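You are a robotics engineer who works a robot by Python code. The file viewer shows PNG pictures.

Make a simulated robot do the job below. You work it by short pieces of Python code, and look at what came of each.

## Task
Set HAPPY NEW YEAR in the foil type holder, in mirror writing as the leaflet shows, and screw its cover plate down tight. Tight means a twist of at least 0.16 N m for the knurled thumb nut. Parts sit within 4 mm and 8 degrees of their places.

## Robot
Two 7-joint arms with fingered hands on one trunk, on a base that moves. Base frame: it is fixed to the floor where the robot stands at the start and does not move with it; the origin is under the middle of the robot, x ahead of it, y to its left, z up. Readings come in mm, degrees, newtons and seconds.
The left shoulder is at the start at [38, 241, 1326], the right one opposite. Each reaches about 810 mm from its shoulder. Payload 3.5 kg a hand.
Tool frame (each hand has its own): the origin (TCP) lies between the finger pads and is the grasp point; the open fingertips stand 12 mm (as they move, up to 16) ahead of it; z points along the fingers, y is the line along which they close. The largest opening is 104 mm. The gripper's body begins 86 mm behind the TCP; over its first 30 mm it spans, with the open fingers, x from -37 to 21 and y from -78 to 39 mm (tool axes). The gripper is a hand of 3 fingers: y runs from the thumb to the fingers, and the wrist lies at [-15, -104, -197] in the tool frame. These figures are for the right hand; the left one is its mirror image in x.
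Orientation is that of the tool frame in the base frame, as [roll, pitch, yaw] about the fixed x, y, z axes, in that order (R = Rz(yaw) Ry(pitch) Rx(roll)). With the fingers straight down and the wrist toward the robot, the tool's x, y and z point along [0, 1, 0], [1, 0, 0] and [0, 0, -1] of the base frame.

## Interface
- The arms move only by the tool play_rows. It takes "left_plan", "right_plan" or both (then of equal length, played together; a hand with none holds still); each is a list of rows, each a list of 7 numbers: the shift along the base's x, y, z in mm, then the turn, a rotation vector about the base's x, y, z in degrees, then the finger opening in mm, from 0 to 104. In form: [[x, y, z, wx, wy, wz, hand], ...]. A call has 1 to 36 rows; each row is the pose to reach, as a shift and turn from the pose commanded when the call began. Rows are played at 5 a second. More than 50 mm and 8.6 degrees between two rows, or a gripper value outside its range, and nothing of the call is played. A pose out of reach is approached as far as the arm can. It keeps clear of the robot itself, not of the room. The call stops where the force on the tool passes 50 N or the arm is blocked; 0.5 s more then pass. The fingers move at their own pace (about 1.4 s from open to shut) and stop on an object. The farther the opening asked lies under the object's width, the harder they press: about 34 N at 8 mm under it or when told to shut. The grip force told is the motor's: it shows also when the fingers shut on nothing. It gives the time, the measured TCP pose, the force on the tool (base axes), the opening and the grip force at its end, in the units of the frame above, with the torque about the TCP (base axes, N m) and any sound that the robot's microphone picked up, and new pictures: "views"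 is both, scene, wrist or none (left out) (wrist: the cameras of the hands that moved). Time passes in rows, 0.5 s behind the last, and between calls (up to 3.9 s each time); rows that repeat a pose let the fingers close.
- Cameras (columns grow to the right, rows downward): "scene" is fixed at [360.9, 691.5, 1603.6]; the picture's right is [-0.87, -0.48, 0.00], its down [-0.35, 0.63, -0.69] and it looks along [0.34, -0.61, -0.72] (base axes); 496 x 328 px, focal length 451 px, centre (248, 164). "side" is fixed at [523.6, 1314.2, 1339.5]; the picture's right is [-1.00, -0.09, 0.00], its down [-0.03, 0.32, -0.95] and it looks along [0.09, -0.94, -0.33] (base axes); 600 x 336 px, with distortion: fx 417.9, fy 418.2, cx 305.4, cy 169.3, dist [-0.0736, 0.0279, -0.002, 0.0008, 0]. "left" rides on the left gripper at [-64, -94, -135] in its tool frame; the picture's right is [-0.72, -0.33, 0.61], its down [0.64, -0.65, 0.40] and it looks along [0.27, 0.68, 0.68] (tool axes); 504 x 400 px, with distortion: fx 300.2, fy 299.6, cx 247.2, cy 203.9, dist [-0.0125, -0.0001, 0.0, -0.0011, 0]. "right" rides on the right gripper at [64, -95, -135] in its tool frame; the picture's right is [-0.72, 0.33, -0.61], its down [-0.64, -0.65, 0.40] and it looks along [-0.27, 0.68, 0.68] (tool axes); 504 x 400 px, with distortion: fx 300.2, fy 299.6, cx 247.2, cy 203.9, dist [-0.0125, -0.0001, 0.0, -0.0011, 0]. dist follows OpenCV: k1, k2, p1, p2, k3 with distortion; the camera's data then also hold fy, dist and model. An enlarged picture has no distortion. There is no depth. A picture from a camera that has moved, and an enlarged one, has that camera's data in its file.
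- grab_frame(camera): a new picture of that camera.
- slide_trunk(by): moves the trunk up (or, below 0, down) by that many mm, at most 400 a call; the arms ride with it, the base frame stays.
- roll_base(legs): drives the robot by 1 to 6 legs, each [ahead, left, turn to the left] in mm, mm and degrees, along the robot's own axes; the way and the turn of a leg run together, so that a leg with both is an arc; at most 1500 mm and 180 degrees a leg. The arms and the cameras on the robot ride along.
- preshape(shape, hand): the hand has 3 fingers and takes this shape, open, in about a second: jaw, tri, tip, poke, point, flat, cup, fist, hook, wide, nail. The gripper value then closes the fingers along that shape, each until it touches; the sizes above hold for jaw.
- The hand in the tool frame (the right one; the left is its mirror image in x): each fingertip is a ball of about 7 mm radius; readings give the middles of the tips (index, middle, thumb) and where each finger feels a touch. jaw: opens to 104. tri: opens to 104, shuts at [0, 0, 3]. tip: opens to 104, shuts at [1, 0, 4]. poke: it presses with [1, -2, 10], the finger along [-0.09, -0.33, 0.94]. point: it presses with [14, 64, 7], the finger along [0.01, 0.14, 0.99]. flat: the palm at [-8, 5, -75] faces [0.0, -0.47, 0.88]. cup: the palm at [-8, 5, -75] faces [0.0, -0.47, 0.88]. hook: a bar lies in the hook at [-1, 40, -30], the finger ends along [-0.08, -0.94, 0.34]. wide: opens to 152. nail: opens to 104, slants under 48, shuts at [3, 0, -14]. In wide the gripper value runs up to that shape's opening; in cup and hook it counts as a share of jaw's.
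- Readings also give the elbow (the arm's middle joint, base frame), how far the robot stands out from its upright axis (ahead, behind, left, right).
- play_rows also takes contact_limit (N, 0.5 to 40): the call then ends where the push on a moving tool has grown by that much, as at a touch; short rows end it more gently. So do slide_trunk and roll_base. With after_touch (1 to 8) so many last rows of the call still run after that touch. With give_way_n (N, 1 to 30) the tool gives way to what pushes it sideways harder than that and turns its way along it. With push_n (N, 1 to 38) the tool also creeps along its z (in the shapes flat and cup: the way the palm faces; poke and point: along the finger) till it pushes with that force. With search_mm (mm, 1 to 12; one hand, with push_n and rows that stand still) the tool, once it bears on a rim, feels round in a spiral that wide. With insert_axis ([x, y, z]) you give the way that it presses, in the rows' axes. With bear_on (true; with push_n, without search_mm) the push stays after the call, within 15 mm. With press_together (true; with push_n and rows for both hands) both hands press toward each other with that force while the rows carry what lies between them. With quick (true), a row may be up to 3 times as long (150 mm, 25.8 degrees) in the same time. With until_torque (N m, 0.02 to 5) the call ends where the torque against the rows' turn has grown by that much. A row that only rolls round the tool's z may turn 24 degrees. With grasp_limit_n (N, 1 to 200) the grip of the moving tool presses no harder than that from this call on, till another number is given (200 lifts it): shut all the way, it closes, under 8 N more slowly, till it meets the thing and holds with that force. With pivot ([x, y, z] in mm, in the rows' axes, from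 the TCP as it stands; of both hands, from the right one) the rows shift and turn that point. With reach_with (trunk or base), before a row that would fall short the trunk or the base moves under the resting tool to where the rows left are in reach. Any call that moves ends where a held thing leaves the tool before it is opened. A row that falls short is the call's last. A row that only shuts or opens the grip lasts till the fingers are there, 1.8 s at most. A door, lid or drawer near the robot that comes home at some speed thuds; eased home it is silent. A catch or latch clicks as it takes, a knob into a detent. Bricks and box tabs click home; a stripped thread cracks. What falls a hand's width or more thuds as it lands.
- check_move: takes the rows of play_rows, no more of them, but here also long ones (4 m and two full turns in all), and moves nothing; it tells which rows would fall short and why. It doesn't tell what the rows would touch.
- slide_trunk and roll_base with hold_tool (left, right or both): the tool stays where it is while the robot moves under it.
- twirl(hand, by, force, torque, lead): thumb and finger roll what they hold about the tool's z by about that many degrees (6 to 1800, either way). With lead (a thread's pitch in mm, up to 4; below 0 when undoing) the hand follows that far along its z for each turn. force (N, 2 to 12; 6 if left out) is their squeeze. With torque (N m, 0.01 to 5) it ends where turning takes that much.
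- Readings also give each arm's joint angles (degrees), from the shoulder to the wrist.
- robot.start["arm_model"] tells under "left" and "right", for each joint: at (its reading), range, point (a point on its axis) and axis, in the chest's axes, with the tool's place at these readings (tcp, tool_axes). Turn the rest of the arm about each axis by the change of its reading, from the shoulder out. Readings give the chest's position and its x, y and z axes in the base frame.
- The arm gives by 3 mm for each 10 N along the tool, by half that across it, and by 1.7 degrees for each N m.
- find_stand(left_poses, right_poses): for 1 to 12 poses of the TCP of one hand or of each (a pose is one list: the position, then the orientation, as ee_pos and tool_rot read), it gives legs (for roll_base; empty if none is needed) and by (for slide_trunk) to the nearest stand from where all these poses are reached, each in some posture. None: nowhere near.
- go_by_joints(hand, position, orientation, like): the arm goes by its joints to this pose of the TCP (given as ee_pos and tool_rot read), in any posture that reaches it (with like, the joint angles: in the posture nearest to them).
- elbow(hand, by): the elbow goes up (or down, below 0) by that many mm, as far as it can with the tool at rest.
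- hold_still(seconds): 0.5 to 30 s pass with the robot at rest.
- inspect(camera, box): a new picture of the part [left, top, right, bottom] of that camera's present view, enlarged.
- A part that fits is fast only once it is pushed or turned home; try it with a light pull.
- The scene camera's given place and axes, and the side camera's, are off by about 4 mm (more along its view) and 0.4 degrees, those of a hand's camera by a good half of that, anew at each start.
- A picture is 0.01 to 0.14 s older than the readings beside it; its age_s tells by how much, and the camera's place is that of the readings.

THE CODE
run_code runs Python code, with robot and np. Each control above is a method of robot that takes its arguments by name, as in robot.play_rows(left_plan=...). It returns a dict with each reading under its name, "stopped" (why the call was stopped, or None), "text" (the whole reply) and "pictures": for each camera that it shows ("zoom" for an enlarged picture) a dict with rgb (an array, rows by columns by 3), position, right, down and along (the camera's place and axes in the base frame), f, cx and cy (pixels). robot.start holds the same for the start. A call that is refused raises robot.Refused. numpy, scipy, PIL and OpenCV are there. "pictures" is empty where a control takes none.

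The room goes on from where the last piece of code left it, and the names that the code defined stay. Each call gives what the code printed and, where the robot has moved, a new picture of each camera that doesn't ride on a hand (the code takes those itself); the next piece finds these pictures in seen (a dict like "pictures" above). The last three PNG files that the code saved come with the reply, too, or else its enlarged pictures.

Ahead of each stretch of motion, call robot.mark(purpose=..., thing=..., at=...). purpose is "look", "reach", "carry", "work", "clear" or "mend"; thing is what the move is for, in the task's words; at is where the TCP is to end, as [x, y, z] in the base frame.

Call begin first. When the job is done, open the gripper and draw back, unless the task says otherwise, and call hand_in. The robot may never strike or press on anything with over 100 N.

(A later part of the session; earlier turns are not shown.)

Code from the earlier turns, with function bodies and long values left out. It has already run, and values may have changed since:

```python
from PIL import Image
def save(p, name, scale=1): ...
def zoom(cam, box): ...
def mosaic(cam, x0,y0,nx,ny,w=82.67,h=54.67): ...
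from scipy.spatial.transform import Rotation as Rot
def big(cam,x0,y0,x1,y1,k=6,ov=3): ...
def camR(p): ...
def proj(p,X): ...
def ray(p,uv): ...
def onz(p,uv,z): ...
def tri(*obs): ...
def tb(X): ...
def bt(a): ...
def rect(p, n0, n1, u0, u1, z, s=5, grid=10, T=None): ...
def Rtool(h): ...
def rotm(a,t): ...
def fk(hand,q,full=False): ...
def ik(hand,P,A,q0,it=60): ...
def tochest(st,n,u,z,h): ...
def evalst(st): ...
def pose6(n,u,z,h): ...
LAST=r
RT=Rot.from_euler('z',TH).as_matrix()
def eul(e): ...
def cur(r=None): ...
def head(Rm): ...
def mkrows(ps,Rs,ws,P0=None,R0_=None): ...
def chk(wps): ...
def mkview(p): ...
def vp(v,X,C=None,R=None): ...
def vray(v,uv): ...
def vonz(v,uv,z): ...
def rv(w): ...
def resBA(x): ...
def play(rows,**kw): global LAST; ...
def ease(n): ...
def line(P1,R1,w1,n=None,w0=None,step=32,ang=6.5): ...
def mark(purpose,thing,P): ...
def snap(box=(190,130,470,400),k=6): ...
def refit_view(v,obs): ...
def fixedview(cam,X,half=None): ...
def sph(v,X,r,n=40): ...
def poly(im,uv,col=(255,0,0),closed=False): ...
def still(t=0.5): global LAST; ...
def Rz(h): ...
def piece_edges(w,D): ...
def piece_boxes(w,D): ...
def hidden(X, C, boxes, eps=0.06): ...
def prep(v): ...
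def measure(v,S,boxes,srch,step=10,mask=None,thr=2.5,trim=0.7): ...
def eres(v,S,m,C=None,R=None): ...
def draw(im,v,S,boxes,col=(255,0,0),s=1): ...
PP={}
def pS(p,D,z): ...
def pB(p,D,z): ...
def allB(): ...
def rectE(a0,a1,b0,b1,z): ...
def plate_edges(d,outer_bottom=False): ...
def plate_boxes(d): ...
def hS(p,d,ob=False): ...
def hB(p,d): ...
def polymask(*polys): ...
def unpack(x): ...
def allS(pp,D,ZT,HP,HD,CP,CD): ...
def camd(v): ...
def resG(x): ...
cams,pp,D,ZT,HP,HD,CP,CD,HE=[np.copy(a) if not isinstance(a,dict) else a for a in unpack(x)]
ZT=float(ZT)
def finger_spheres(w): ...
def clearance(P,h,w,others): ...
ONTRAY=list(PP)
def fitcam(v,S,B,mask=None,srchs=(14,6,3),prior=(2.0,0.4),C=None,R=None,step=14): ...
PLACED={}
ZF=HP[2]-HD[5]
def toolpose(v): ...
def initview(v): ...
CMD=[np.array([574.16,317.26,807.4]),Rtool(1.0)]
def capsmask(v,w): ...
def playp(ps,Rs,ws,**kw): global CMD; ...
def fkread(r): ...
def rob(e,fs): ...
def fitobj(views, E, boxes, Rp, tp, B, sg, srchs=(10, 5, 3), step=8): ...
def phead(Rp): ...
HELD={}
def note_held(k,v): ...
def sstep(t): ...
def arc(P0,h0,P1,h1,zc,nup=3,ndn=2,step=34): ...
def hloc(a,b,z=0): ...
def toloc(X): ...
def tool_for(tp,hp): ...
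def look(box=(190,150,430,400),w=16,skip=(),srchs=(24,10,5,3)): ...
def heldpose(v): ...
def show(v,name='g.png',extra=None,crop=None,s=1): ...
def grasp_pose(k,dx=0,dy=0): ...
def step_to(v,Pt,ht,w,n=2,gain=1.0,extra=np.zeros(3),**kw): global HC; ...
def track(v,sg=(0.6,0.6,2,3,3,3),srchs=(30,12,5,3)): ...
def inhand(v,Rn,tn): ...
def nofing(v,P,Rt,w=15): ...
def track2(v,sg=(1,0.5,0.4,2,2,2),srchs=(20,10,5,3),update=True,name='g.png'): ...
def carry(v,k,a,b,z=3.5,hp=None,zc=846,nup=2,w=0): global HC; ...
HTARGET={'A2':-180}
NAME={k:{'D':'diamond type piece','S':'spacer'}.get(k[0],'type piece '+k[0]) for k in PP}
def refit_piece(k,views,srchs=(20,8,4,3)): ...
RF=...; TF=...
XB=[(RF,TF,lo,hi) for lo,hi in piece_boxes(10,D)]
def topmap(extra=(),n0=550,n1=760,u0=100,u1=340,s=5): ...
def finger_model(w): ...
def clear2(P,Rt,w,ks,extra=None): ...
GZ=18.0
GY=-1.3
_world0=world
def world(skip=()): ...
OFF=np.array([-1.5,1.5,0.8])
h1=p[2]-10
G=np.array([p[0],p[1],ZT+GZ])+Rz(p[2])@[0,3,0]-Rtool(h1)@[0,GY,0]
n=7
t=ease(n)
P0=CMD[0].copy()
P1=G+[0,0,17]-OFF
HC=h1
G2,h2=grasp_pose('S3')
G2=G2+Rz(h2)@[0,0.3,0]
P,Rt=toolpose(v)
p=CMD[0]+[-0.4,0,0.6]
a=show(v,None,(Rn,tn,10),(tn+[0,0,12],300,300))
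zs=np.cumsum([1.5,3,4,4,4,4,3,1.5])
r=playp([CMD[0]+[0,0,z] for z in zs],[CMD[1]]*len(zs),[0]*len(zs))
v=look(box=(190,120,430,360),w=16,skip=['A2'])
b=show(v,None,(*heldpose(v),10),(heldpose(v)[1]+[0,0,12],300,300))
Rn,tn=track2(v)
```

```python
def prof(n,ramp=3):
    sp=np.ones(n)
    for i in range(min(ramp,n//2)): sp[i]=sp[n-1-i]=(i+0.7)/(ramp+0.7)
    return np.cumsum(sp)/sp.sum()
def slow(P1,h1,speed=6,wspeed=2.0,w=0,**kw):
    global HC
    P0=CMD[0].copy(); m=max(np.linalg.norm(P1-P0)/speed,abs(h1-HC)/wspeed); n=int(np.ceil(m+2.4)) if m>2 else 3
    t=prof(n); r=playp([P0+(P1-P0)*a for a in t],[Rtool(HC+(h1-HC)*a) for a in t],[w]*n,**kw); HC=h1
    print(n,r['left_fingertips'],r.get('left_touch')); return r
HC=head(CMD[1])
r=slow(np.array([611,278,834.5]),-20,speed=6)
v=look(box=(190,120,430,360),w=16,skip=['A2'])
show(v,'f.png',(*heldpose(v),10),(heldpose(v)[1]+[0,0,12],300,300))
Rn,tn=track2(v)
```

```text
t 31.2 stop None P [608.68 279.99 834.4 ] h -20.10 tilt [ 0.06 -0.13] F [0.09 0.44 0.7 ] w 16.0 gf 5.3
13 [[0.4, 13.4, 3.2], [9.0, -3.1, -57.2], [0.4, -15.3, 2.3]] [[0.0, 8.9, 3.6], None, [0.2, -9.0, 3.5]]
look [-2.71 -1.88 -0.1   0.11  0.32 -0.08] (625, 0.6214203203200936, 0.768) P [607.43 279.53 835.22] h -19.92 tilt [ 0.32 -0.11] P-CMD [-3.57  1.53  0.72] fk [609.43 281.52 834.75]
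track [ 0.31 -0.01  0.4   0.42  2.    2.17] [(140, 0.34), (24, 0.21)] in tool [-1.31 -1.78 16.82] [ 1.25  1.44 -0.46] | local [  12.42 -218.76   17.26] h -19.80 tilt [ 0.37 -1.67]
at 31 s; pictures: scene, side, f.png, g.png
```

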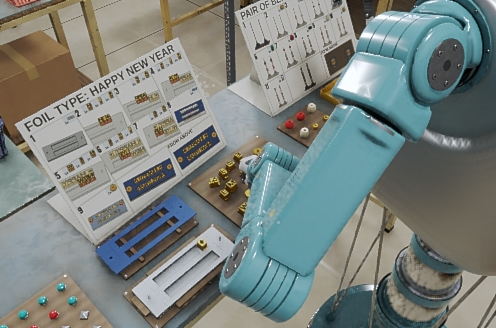

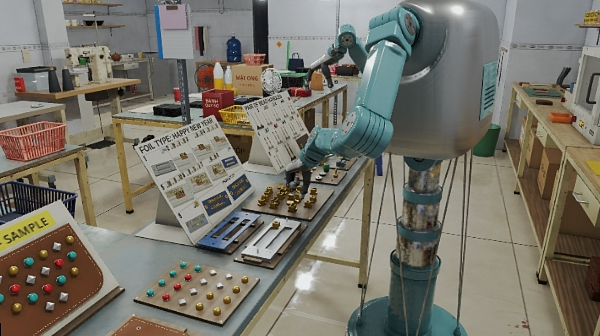

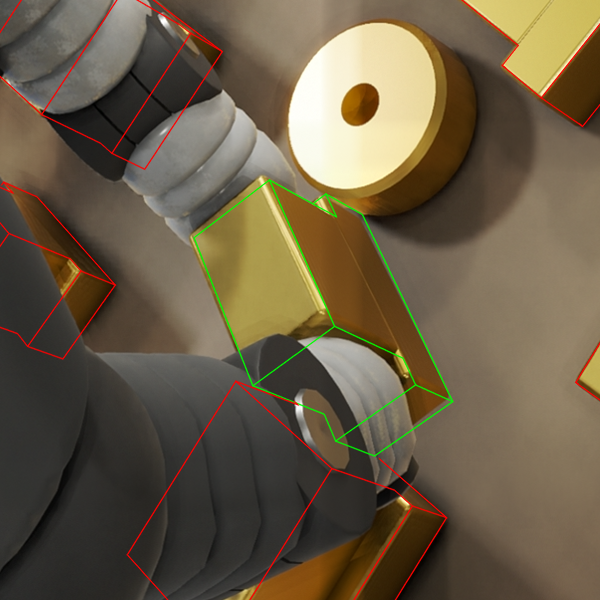

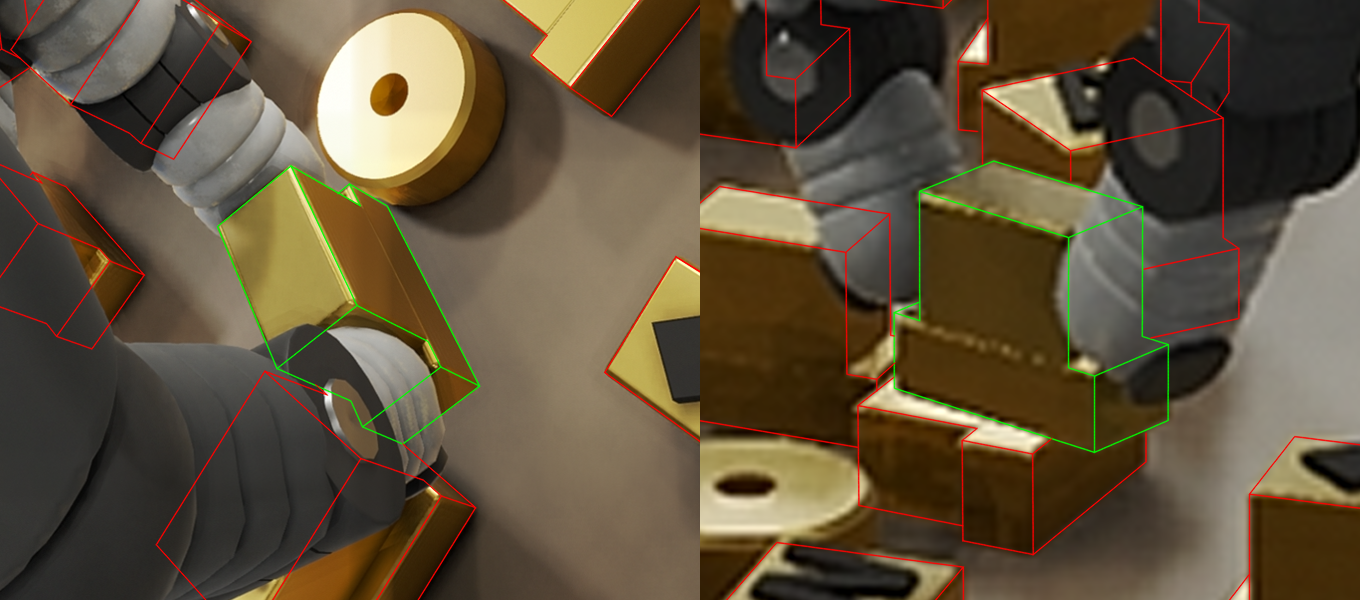

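```python
OFF=np.array([-2.0,1.3,0.6])
bS=-58.6+6.75+5
P1,h1=tool_for(hloc(HD[2],bS+3,16.5),HP[3]); print(P1,h1)
r=slow(P1-OFF,h1,speed=8)
v=look(skip=['D1'])
Rn,tn=track2(v)
```

```text
[611.66 455.12 834.45] -0.09119315485439618
t 36.5 stop None P [611.5  455.36 832.2 ] h -0.10 tilt [-0.1 -0.3] F [-0.44  0.09 -0.1 ] w 16.3 gf 5.0
25 [[0.4, 13.4, 3.2], [9.0, -3.1, -57.2], [0.2, -15.8, 2.7]] [[0.1, 9.5, 3.6], None, [-0.1, -9.0, 3.3]]
look [-0.6  -0.38  1.02  0.37 -0.   -0.07] (364, 0.3546508457374973, 0.8489010989010989) P [609.92 456.34 834.25] h -0.02 tilt [-0.   -0.37] P-CMD [-3.73  2.52  0.4 ] fk [610.62 457.46 833.64]
track [-0.55  0.06 -0.19 -0.2   0.37  0.28] [(139, 0.49), (32, 0.27)] in tool [-1.28 -2.39 17.01] [ 1.63  1.24 -0.74] | local [ 15.64 -42.69  16.11] h 0.37 tilt [ 1.63 -0.87]
at 37 s; pictures: scene, side, g.png
```

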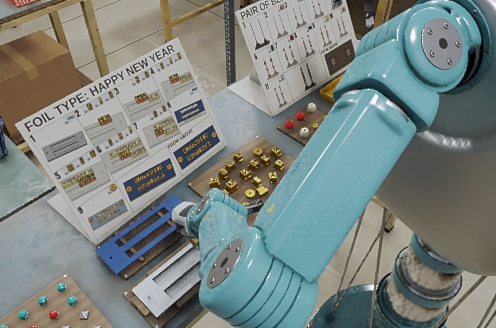

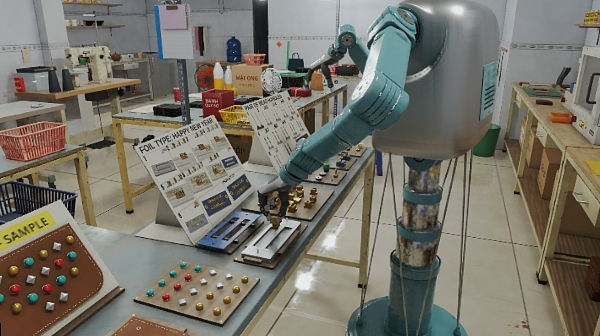

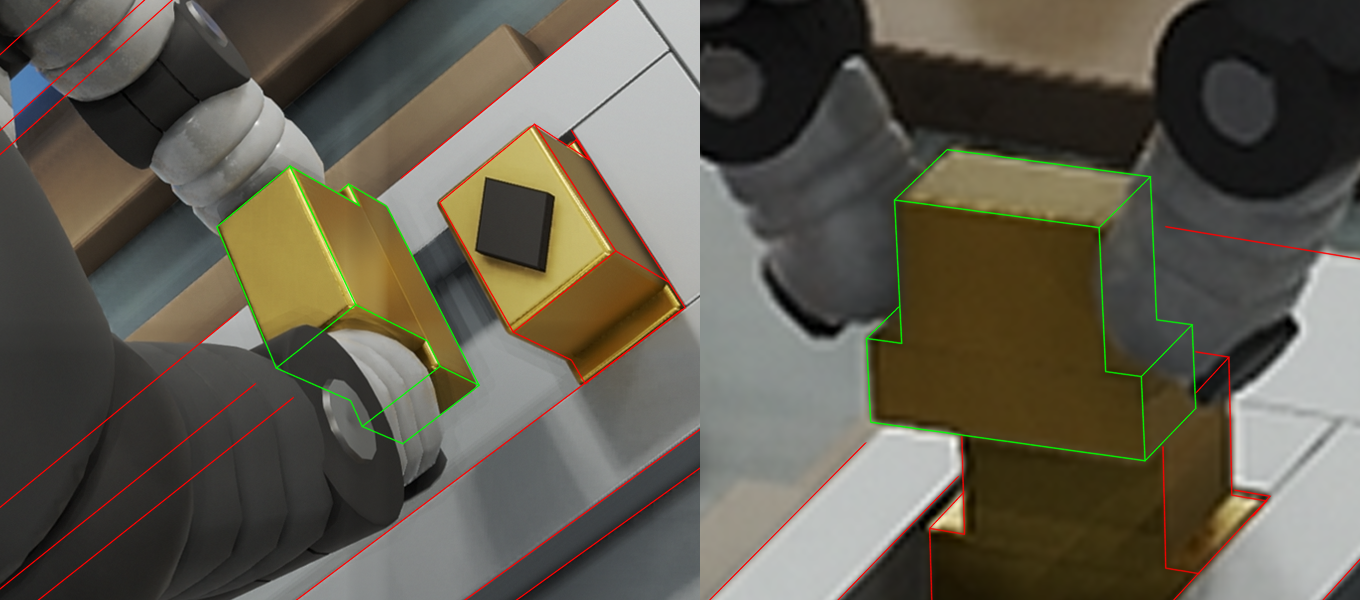

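```python
def refit_placed(k,views,srchs=(14,6,3)):
    p=PLACED[k]; S,B=world([k])
    if HELD and 'P' in views[0][0]:
        Rp,tp=heldpose(views[0][0]); B=B+[(Rp,tp,lo-0.4,hi+0.4) for lo,hi in piece_boxes(PP[HELD['k']][3],D)]
    Rn,tn,d,st=fitobj(views,piece_edges(p[3],D),piece_boxes(p[3],D),Rz(p[2]),np.array([p[0],p[1],ZF]),B,(1,1,.05,.2,.2,2),srchs=srchs)
    PLACED[k]=np.array([tn[0],tn[1],p[2]+d[5],p[3]]); l=toloc(tn); print('placed',k,'d',d,st,'local',l,'h %.2f'%(PLACED[k][2]-HP[3]),'edges %.2f %.2f'%(l[1]-p[3]/2,l[1]+p[3]/2)); return l
l=refit_placed('D1',[(v,capsmask(v,16),1)])
def servo(v,Rn,tn,loc,n,w=0,rot=1.0,lead=1.8,hp=None,**kw):
    global HC
    P,Rt=toolpose(v); Rtg=Rz(HP[3] if hp is None else hp)
    if (Rtg.T@Rn)[0,0]<0: Rtg=Rtg@Rz(180)
    dr=Rot.from_matrix(Rtg@Rn.T).as_rotvec()*rot; Rc=Rot.from_rotvec(dr).as_matrix()
    dP=hloc(*loc)-Rc@(tn-P)-P; t=prof(n,2); print('servo dP',dP,'drot',np.degrees(dr))
    ps=[CMD[0]+dP*np.array([min(1,a*lead),min(1,a*lead),a]) for a in t]; Rs=[Rot.from_rotvec(dr*min(1,a*lead)).as_matrix()@CMD[1] for a in t]
    r=playp(ps,Rs,[w]*n,**kw); HC=HC+((head(CMD[1])-HC+180)%360-180); return r
bS=l[1]+6.75+5
r=servo(v,Rn,tn,(HD[2],bS+1.8,1.5),6,contact_limit=2)
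v=look(); Rn,tn=track2(v)
```

```text
placed D1 d [ 0.26  0.31  0.01 -0.11 -0.24  0.08] [(101, 0.65)] local [ 17.8  -58.31  -7.66] h 0.72 edges -65.06 -51.56
servo dP [  1.87  -1.81 -14.58] drot [-0.87 -1.63 -0.36]
t 38.2 stop None P [614.47 453.99 819.2 ] h -0.58 tilt [ 1.39 -1.01] F [ 0.53 -0.06 -0.8 ] w 16.3 gf 5.0
look [ 0.52 -0.69  1.77  0.18 -0.21  0.07] (368, 0.45290601638192896, 0.8342391304347826) P [613.53 454.33 819.97] h -0.51 tilt [ 1.42 -1.06] P-CMD [-1.99  2.32  0.7 ] fk [613.41 455.56 818.76]
track [ 0.05 -0.02 -0.07 -0.25 -0.41  0.12] [(103, 0.54), (32, 0.35)] in tool [-1.34 -2.28 17.09] [ 1.22  1.   -0.86] | local [ 19.75 -44.97   1.73] h -0.01 tilt [-0.2   0.06]
at 38 s; pictures: scene, side, g.png
```

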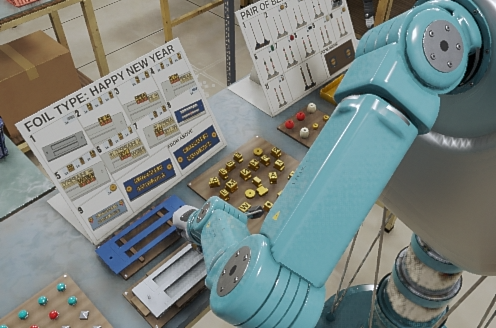

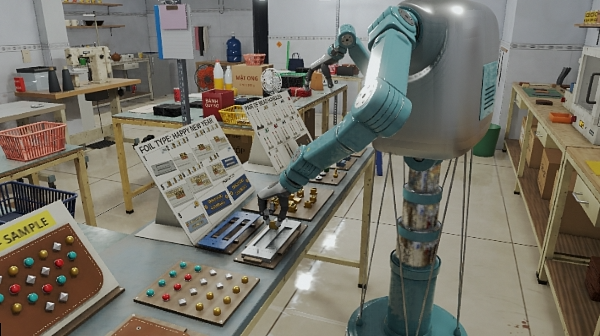

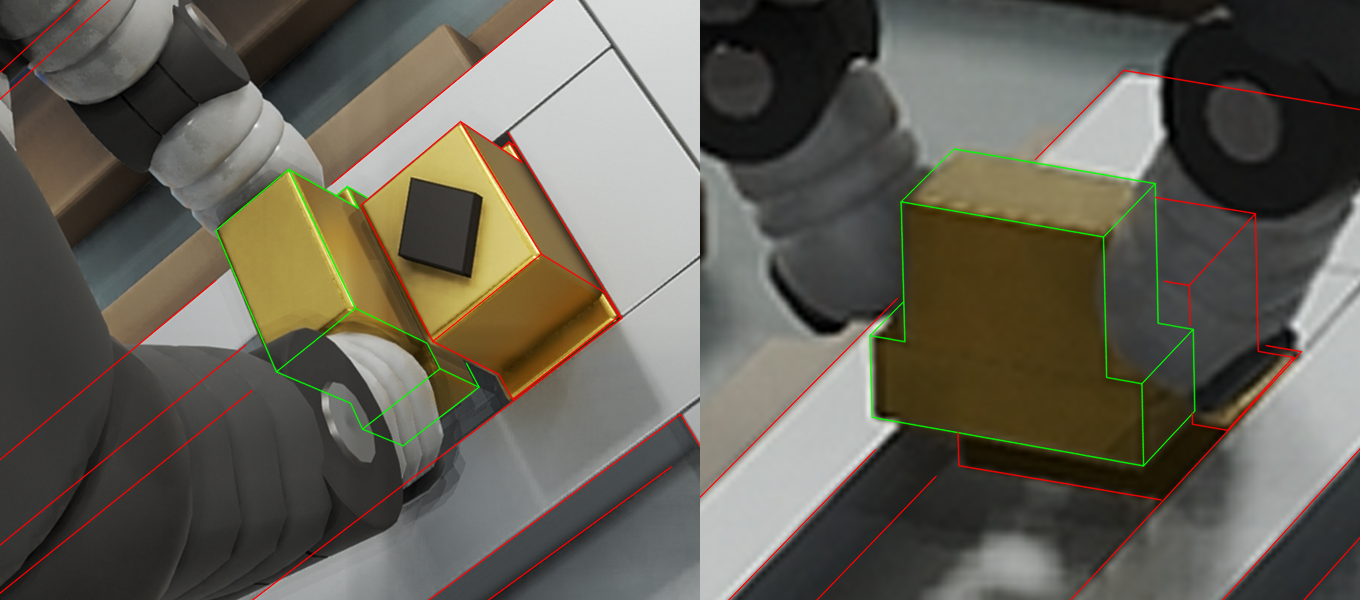

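```python
r=servo(v,Rn,tn,(HD[2],bS+1.0,0.7),2,rot=0,contact_limit=2)
v=look(); Rn,tn=track2(v)
```

```text
servo dP [-1.78 -0.6  -1.03] drot [0. 0. 0.]
t 38.9 stop None P [613.02 453.59 817.5 ] h -0.58 tilt [ 1.39 -1.01] F [-0.68 -0.91 -0.9 ] w 16.3 gf 4.4
look [-0.25  0.18  1.19  0.18 -0.21  0.05] (361, 0.43044415584517104, 0.8337950138504155) P [612.03 454.08 819.22] h -0.48 tilt [ 1.42 -1.06] P-CMD [-1.71  2.67  0.97] fk [612.71 454.4  818.58]
track [-0.12  0.02  0.16  0.34 -0.53 -0.52] [(99, 0.58), (31, 0.31)] in tool [-1.27 -2.32 16.93] [ 0.69  1.33 -0.32] | local [ 18.21 -45.14   1.13] h -0.52 tilt [-0.74 -0.27]
at 39 s; pictures: scene, side, g.png
```

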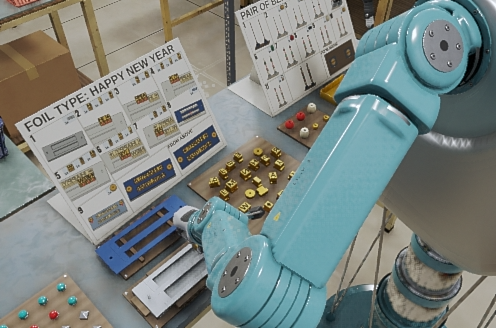

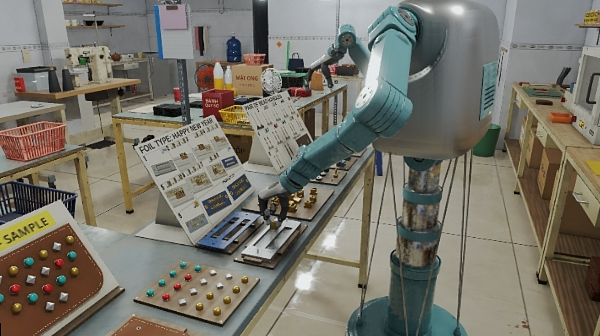

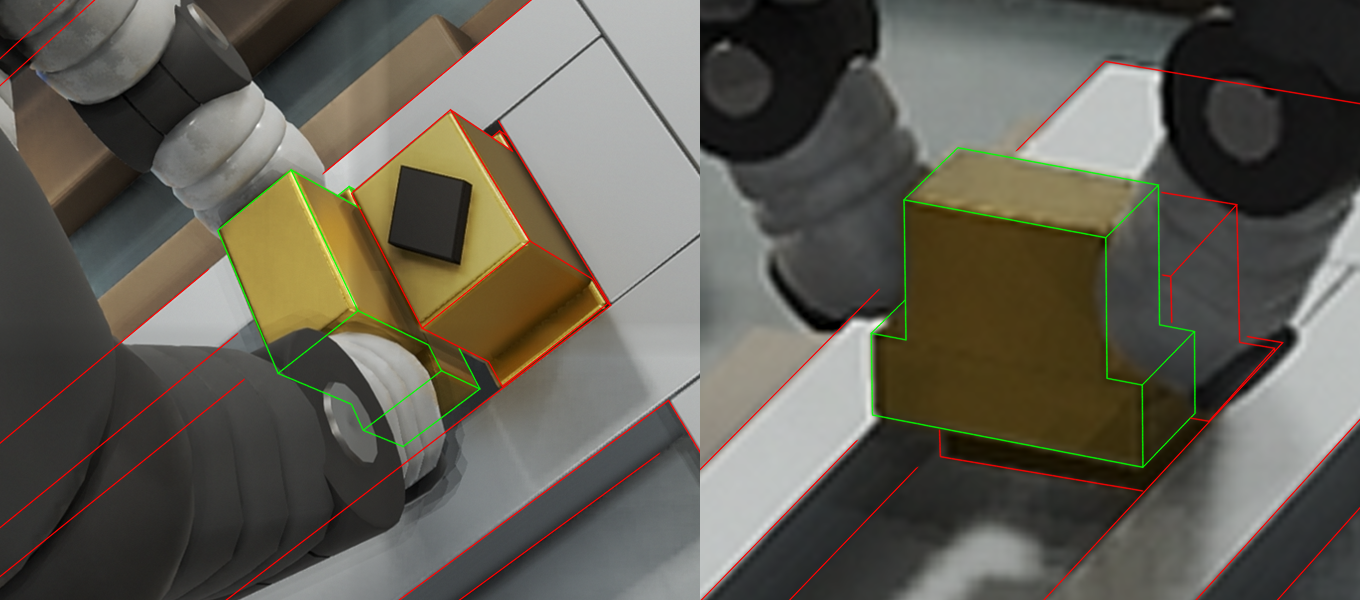

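```python
r=servo(v,Rn,tn,(HD[2]-0.2,bS+0.5,-5.9),4,rot=0,lead=1.3,contact_limit=2.5)
v=look(); Rn,tn=track2(v)
```

```text
servo dP [-0.44 -0.92 -7.03] drot [-0.  0.  0.]
t 40.5 stop stopped in row 4 (left hand): the force on the tool changed by as much as was asked; the commanded pose now lies on the row's line, as far along as the tool got P [612.6  452.86 813.4 ] h -0.58 tilt [ 1.39 -1.01] F [-0.56  0.16  1.1 ] w 16.3 gf 4.5
time: 40.5
left_ee_pos: [709.9, 276.4, 813.4]
left_tool_rot: [178.6, 1.0, 74.2]
left_contact_force: [-0.5, 0.3, 1.1]
left_ft_torque: [-0.02, 0.0, -0.03]
left_grip_width: 16.3
left_grasp_force: 4.5
left_shape: tip
left_fingertips: [[0.4, 13.4, 3.2], [9.0, -3.1, -57.2], [0.2, -15.0, 2.4]]
left_touch: [[0.1, 8.8, 4.2], -, [-0.8, -11.2, 4.3]]
left_joint angles: [-39.6, 54.7, -3.1, 107.5, 0.8, -29.3, 64.9]
left_elbow: [446.5, 478.7, 1175.8]
right_ee_pos: [622.0, -280.2, 1105.2]
right_tool_rot: [180.0, 0.1, 60.5]
right_contact_force: [0.1, 0.4, 0.5]
right_ft_torque: [-0.02, 0.0, 0.01]
right_grip_width: 103.3
right_grasp_force: 0.1
right_shape: jaw
right_fingertips: [[5.7, 58.0, 2.7], [-10.6, 58.8, 3.7], [0.3, -58.8, 2.0]]
right_joint angles: [41.5, 7.9, -34.9, 117.8, 8.1, -114.3, 38.3]
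right_elbow: [342.7, -324.8, 1108.5]
left joints allow a turn about the tool's z of: [300.0, -270.0]
trunk travel left (down, up): [-421.0, 333.0]
robot x, y, heading: [262.7, 26.3, -29.4]
stands out: [540.0, 240.0, 558.0, 333.0]
chest position: [277.7, 17.6, 1326.7]
chest axes: [[0.8697, -0.4909, -0.0515], [0.4915, 0.8709, 0.0], [0.0448, -0.0253, 0.9987]]
stopped in row 4 (left hand): the force on the tool changed by as much as was asked; the commanded pose now lies on the row's line, as far along as the tool got
look [-0.94 -0.83  0.89  0.09 -0.05 -0.06] (349, 0.5157710809358491, 0.836676217765043) P [611.03 453.18 813.19] h -0.51 tilt [ 1.34 -1.1 ] P-CMD [-1.56  0.32 -0.21] fk [612.17 454.1  812.48]
track [ 0.1   0.22 -0.08  1.56  3.2   2.77] [(79, 0.51), (28, 0.4)] in tool [-0.83 -2.71 16.98] [ 3.88  2.91 -3.09] | local [ 16.79 -45.6   -4.96] h 2.25 tilt [ 2.59 -1.74]
at 40 s; pictures: scene, side, g.png
```

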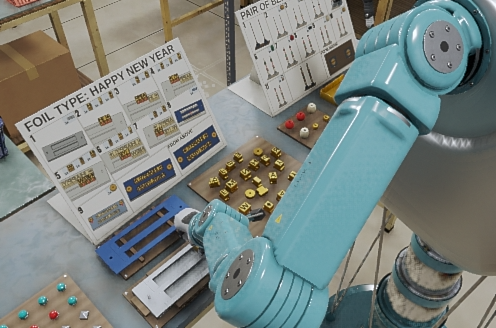

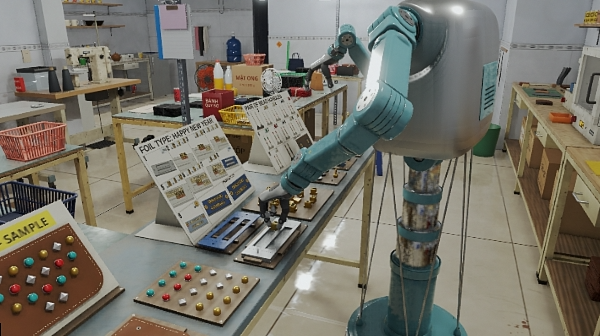

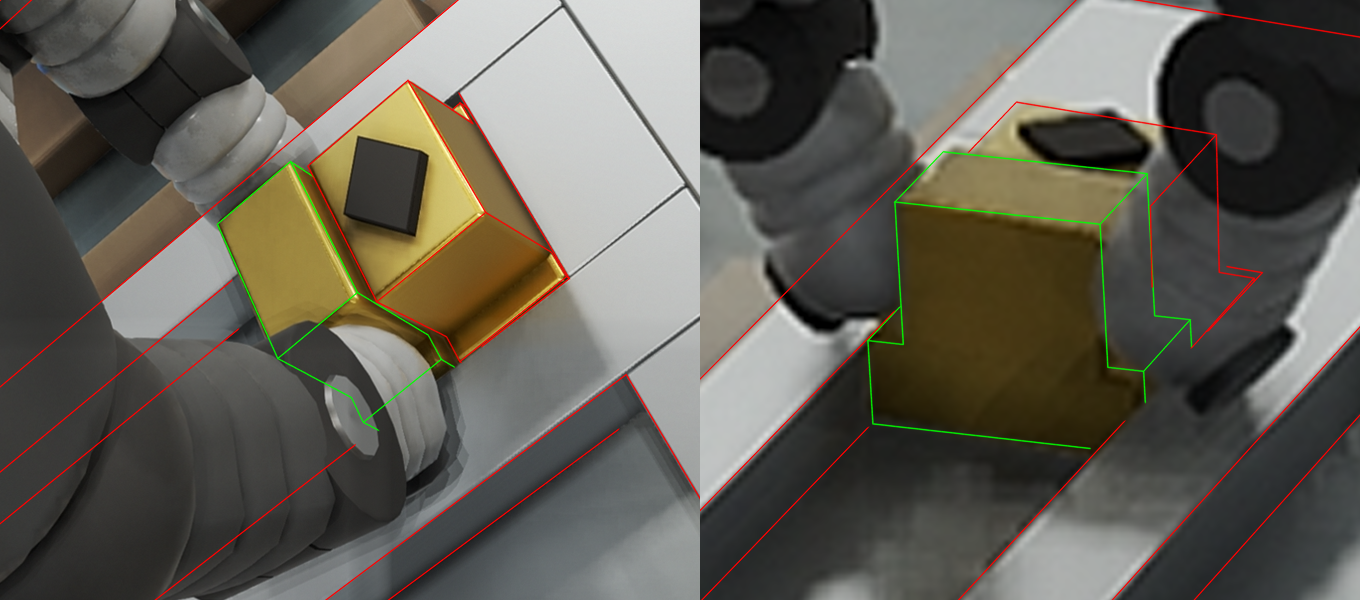

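```python
OFF=np.array([-1.8,2.3,0.8]); CMD=[toolpose(v)[0]-np.array([-1.7,2.67,0.97]),eul(LAST['left_tool_rot'])]; CMD[1]=RT.T@CMD[1]; HC=head(CMD[1])
def settle_held(v,loc=None):
    Rn,tn=heldpose(v); k=HELD['k']; l=toloc(tn); x_=hloc(np.sign(l[0])*HD[2],l[1]); PLACED[k]=np.array([x_[0],x_[1],HP[3],PP[k][3]]); HELD.clear()
def goto_next(k,wrel=22.5,wopen=25,hov=16,zc=842,G=None,h1=None,step=28):
    global HC
    if G is None: G,h1=grasp_pose(k)
    P0=CMD[0].copy(); Rc=CMD[1]; tilt=Rot.from_matrix(Rc@Rtool(HC).T).as_rotvec()
    mark('clear','placed type piece',P0+[0,0,12])
    r=playp([P0,P0+[0,0,4],P0+[0,0,12]],[Rc]*3,[wrel]*3) if False else None
    ps,hs,s=arc(P0+[0,0,4],HC,G+[0,0,hov]-OFF,h1,zc,nup=3,ndn=2,step=step)
    Rs=[Rot.from_rotvec(tilt*(1-a)).as_matrix()@Rtool(h) for a,h in zip(s,hs)]
    ws=[wrel if a<0.05 else wopen for a in s]
    r=playp([P0],[Rc],[wrel])
    mark('reach',NAME[k],G)
    ps=[P0+[0,0,4]]+ps; Rs=[Rc]+Rs; ws=[wrel]+ws
    assert len(ps)<=36
    r=playp(ps,Rs,ws); HC=h1
    return G,h1
def check_placed(ks,name='f.png',X=None):
    X=np.r_[PLACED[ks[-1]][:2],806] if X is None else X
    sd=fixedview('side',X); sc=fixedview('scene',X)
    a=show(sd,None,crop=(X,400,300),s=5); b=show(sc,None,crop=(X,400,300),s=4)
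    hh=min(a.shape[0],b.shape[0]); Image.fromarray(np.hstack([a[:hh],b[:hh]])).save(name); return sd,sc
settle_held(v)
G,h1=goto_next('H',wopen=26)
v=look(box=(190,120,430,360),w=26,skip=['A2']); print(G)
show(v,crop=(G,500,450)); check_placed(['S3']);
```

```text
t 41.4 stop None P [610.39 452.57 812.4 ] h -0.58 tilt [ 1.39 -1.01] F [-0.09 -0.44  0.7 ] w 21.3 gf 0.0
t 45.0 stop None P [699.74 189.7  822.2 ] h 5.60 tilt [0.2  0.02] F [ 1.04 -0.03  0.3 ] w 25.4 gf 0.1
look [-1.4  -0.69  0.7  -0.09  0.37 -0.14] (455, 0.9068319239598983, 0.6021978021978022) P [697.38 190.74 824.3 ] h 5.77 tilt [0.37 0.09] P-CMD [-1.5   3.24  1.59] fk [698.08 191.02 822.92]
[697.08 189.8  807.51]
at 45 s; pictures: scene, side, g.png, f.png
```

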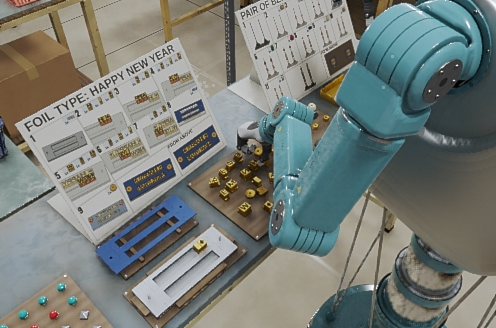

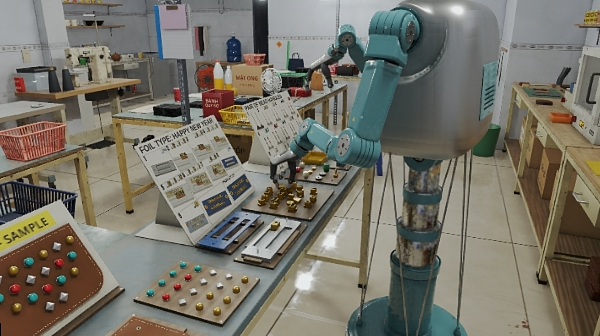

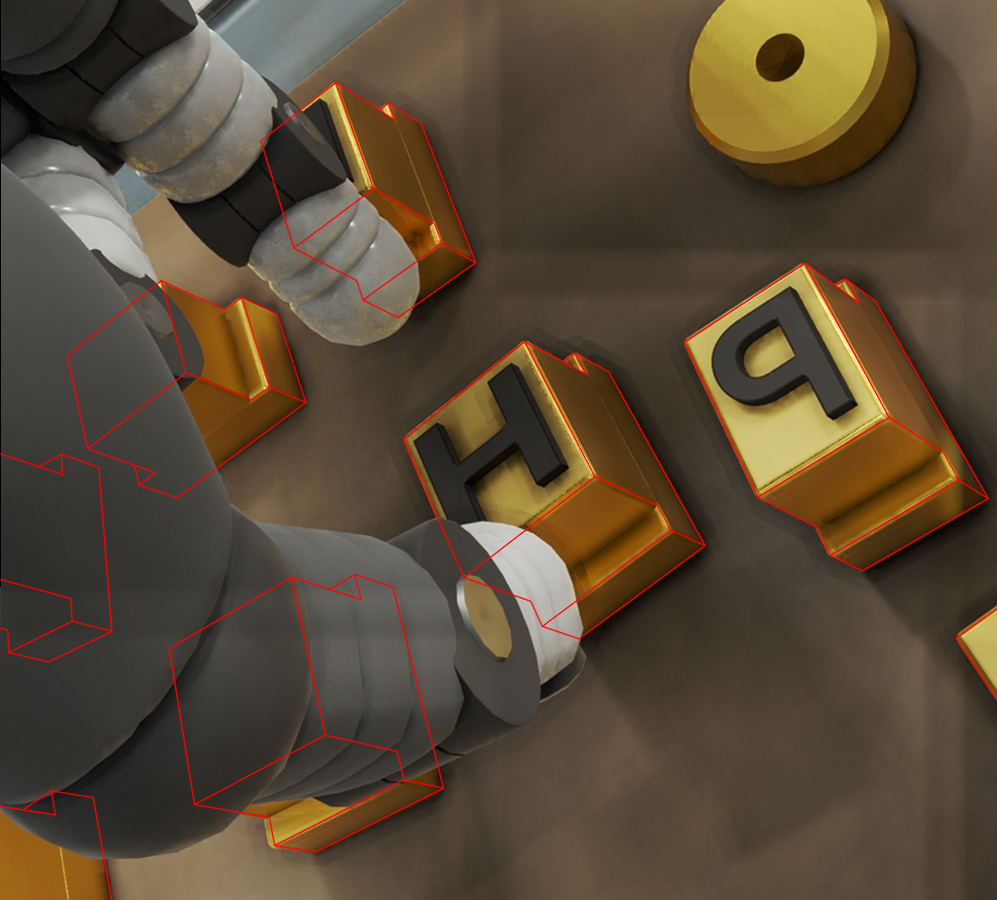

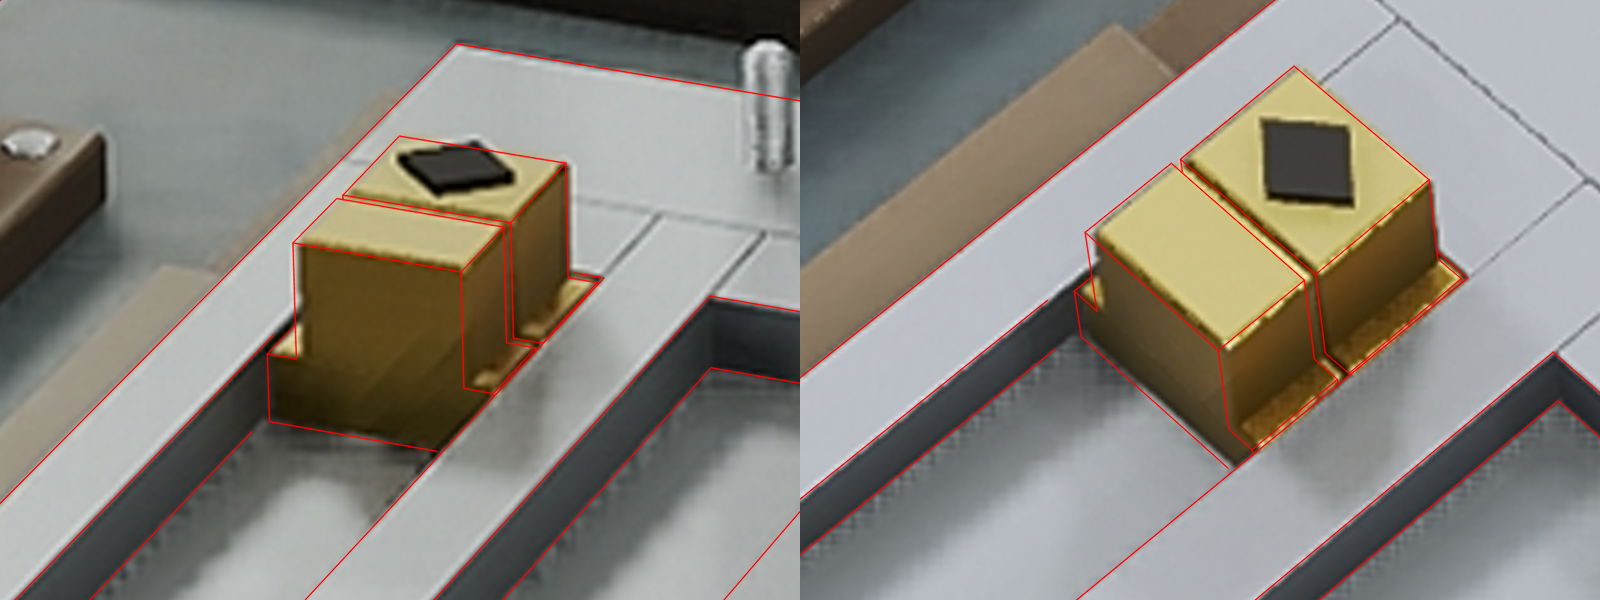

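```python
GZ=18.3
def grab(v,k,G,h1,wopen=26,force=5,extra=(-0.6,0,0),skip=()):
    global HC
    P,Rt=toolpose(v); dP=G-P+np.array(extra); dh=(h1-head(Rt)+180)%360-180
    t=prof(4,2); ps=[CMD[0]+dP*np.array([min(1,a*2),min(1,a*2),a]) for a in t]; Rs=[Rz(dh*min(1,a*2))@CMD[1] for a in t]
    r=playp(ps+[ps[-1]]*3,Rs+[Rs[-1]]*3,[wopen]*5+[0,0],grasp_limit_n=force); HC=HC+((head(CMD[1])-HC+180)%360-180)
    print(r['left_fingertips'],r.get('left_touch'))
    v=look(box=(190,120,430,360),w=16,skip=[k]+list(skip)); Rn,tn=note_held(k,v); ONTRAY.remove(k)
    show(v,'f.png',(Rn,tn,PP[k][3]),(tn+[0,0,12],350,300))
    return v
def flow(P0,h0,P1,h1,zc,ctrl=None,vxy=10,vz=4.2,vw=2.2,zclear=None):
    # dense path: straight lift, rounded corner, curve, rounded corner, straight descent
    A=P0[:2]; B=P1[:2]; Cc=(A+B)/2 if ctrl is None else np.array(ctrl,float)
    s=np.linspace(0,1,400)[:,None]; xy=(1-s)**2*A+2*s*(1-s)*Cc+s**2*B
    L=np.r_[0,np.cumsum(np.linalg.norm(np.diff(xy,axis=0),axis=1))]
    ru=min(5,zc-P0[2]); rd=min(5,zc-P1[2]); rl=12
    z=zc-ru*(1-np.sqrt(np.clip(1-(1-np.clip(L/rl,0,1))**2,0,1)))-rd*(1-np.sqrt(np.clip(1-(1-np.clip((L[-1]-L)/rl,0,1))**2,0,1)))
    hh=h0+(h1-h0)*L/L[-1]
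    pts=np.vstack([np.c_[np.tile(A,(30,1)),np.linspace(P0[2],zc-ru,30),np.full(30,h0)],np.c_[xy,z,hh],np.c_[np.tile(B,(30,1)),np.linspace(zc-rd,P1[2],30),np.full(30,h1)]])
    d=np.diff(pts,axis=0); cost=np.sqrt(np.maximum((np.linalg.norm(d[:,:2],axis=1)/vxy)**2,(d[:,3]/vw)**2)+(d[:,2]/vz)**2)
    T=np.r_[0,np.cumsum(cost+1e-9)]; nch=int(np.ceil(T[-1]/34)); out=[]
    for c in range(nch):
        a,b=T[-1]*c/nch,T[-1]*(c+1)/nch; n=min(36,int(np.ceil(b-a+2))); tt=a+(b-a)*prof(n,2)
        out.append(np.array([np.interp(tt,T,pts[:,j]) for j in range(4)]).T)
    return out
def carry(k,a,b,z=4.0,ctrl=None,zb=818.0,h=None,**kw):
    global HC
    ht=HTARGET.get(k,0) if h is None else h
    Rtg=Rz(HP[3]); Rt=Rtg@HELD['R'].T
    if np.cos(np.radians(head(Rt)-ht))<0: Rt=Rz(180)@Rt
    h1=ht+((head(Rt)-ht+180)%360-180); P1=hloc(a,b,z)-Rtool(h1)@HELD['t']
    mark('carry',NAME[k],P1+[0,0,-z-6])
    for ch in flow(CMD[0],HC,P1-OFF,h1,zb+HELD['t'][2]-OFF[2],ctrl,**kw):
        r=playp([c[:3] for c in ch],[Rtool(c[3]) for c in ch],[0]*len(ch)); HC=ch[-1][3]; print(len(ch),r['left_fingertips'],r.get('left_touch'))
        if r['stopped']: HC=head(CMD[1]); break
    return r
def rear(k):  # left edge of a placed piece
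    return toloc(np.r_[PLACED[k][:2],0])[1]+PLACED[k][3]/2
v=grab(v,'H',G+[0,0,0.3],h1,skip=['A2'])
```

```text
t 47.5 stop None P [695.57 189.81 805.4 ] h 5.60 tilt [ 0.21 -0.08] F [-0.23 -0.68  0.3 ] w 14.8 gf 4.8
[[0.0, 14.2, 4.0], [8.6, -2.9, -52.7], [0.1, -15.3, 3.3]] [[0.5, 9.2, 4.2], None, [-0.5, -9.3, 2.8]]
look [-1.91  0.02 -0.13  0.08  0.44 -0.23] (410, 0.8486894235940738, 0.6) P [694.76 190.68 806.9 ] h 5.73 tilt [ 0.44 -0.07] P-CMD [-3.23  4.13  0.68] fk [695.94 190.49 806.46]
held H moved [-0.25 -0.5   0.01 -0.52 -0.13 -0.42] [(84, 0.65)] in tool [-1.63  0.5  17.39] rot [ 0.35 -0.41  0.51]
at 47 s; pictures: scene, side, f.png
```

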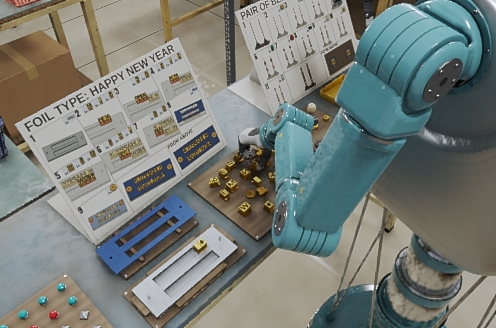

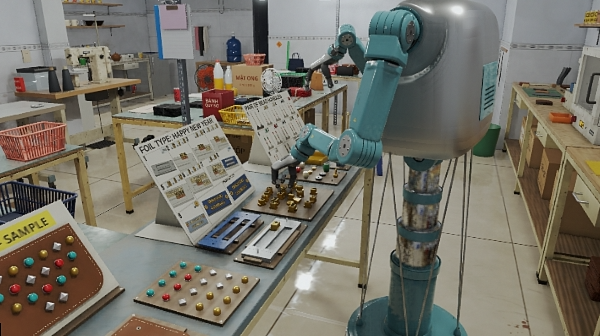

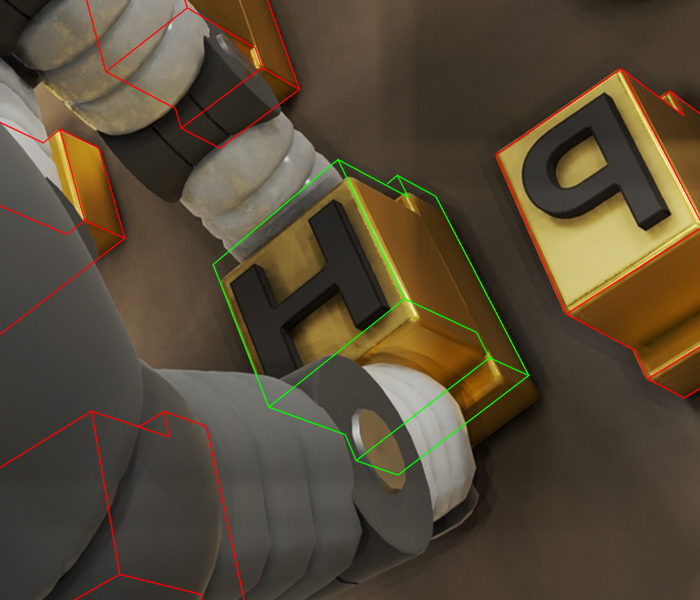

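```python
def note_held(k,v):
    p=PP[k]; S,B=world([k]); P,Rt=toolpose(v); best=None; E=piece_edges(p[3],D); bx=piece_boxes(p[3],D); mk=capsmask(v,16)
    t0=np.array([p[0],p[1],ZT]); y0=(Rt.T@(t0-P))[1]
    for y in (y0,-0.8,-2.0):
        t1=t0+Rt[:,1]*(y-y0); t1[2]=ZT
        Rn,tn,d,st=fitobj([(v,mk,1)],E,bx,Rz(p[2]),t1,B,(1,1,.03,.3,.3,1),srchs=(12,6,3))
        SS=E@Rn.T+tn; m=measure(v,SS,B+[(Rn,tn,lo,hi) for lo,hi in bx],3,step=5,mask=mk); sc_=np.sum(m[2]*(np.abs(eres(v,SS,m)/m[2])<1.5))
        if best is None or sc_>best[0]: best=(sc_,Rn,tn,st)
    sc_,Rn,tn,st=best; R_,t,rot=inhand(v,Rn,tn); HELD.update(k=k,R=R_,t=t)
    print('held',k,'moved',tn-t0,st,'score %.0f'%sc_,'in tool',t,'rot',rot); return Rn,tn
Rn,tn=note_held('H',v); show(v,'f.png',(Rn,tn,17.5),(tn+[0,0,12],350,300))
OFF=np.array([-2.5,3.3,0.9])
r=carry('H',HD[2],rear('S3')+8.75+3.2,ctrl=(620,250),vxy=12)
v=look(skip=['S3']); Rn,tn=track2(v); refit_placed('S3',[(v,capsmask(v,16),1)])
```

```text
held H moved [-2.43 -0.8   0.  ] [(102, 0.25)] score 129 in tool [-1.63 -1.7  17.38] rot [ 1.02 -0.02  0.22]
t 55.0 stop None P [614.77 468.89 822.2 ] h 0.40 tilt [ 0.3 -0.1] F [ 0.62  0.38 -0.2 ] w 14.9 gf 5.1
36 [[0.0, 14.2, 4.0], [7.4, -2.4, -57.0], [0.1, -15.3, 3.3]] [[0.1, 9.3, 3.6], None, [0.1, -9.0, 2.6]]
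look [-3.04  1.28  0.78  0.36  0.21  0.1 ] (405, 0.535571128768438, 0.8246913580246914) P [612.55 469.35 823.94] h 0.47 tilt [ 0.21 -0.36] P-CMD [-1.41  2.    2.33] fk [614.97 469.08 823.22]
track [-0.5   0.09 -0.32 -6.54  6.31  0.64] [(117, 0.87), (33, 0.72)] in tool [-2.51 -3.14 17.57] [ 7.36 -6.52 -0.43] | local [ 17.67 -30.95   5.24] h 0.08 tilt [7.04 6.93]
placed S3 d [-0.18 -0.24  0.01 -0.09 -0.11  1.07] [(80, 0.75)] local [ 17.8  -45.85  -7.67] h 1.07 edges -50.85 -40.85
at 55 s; pictures: scene, side, f.png, g.png
```

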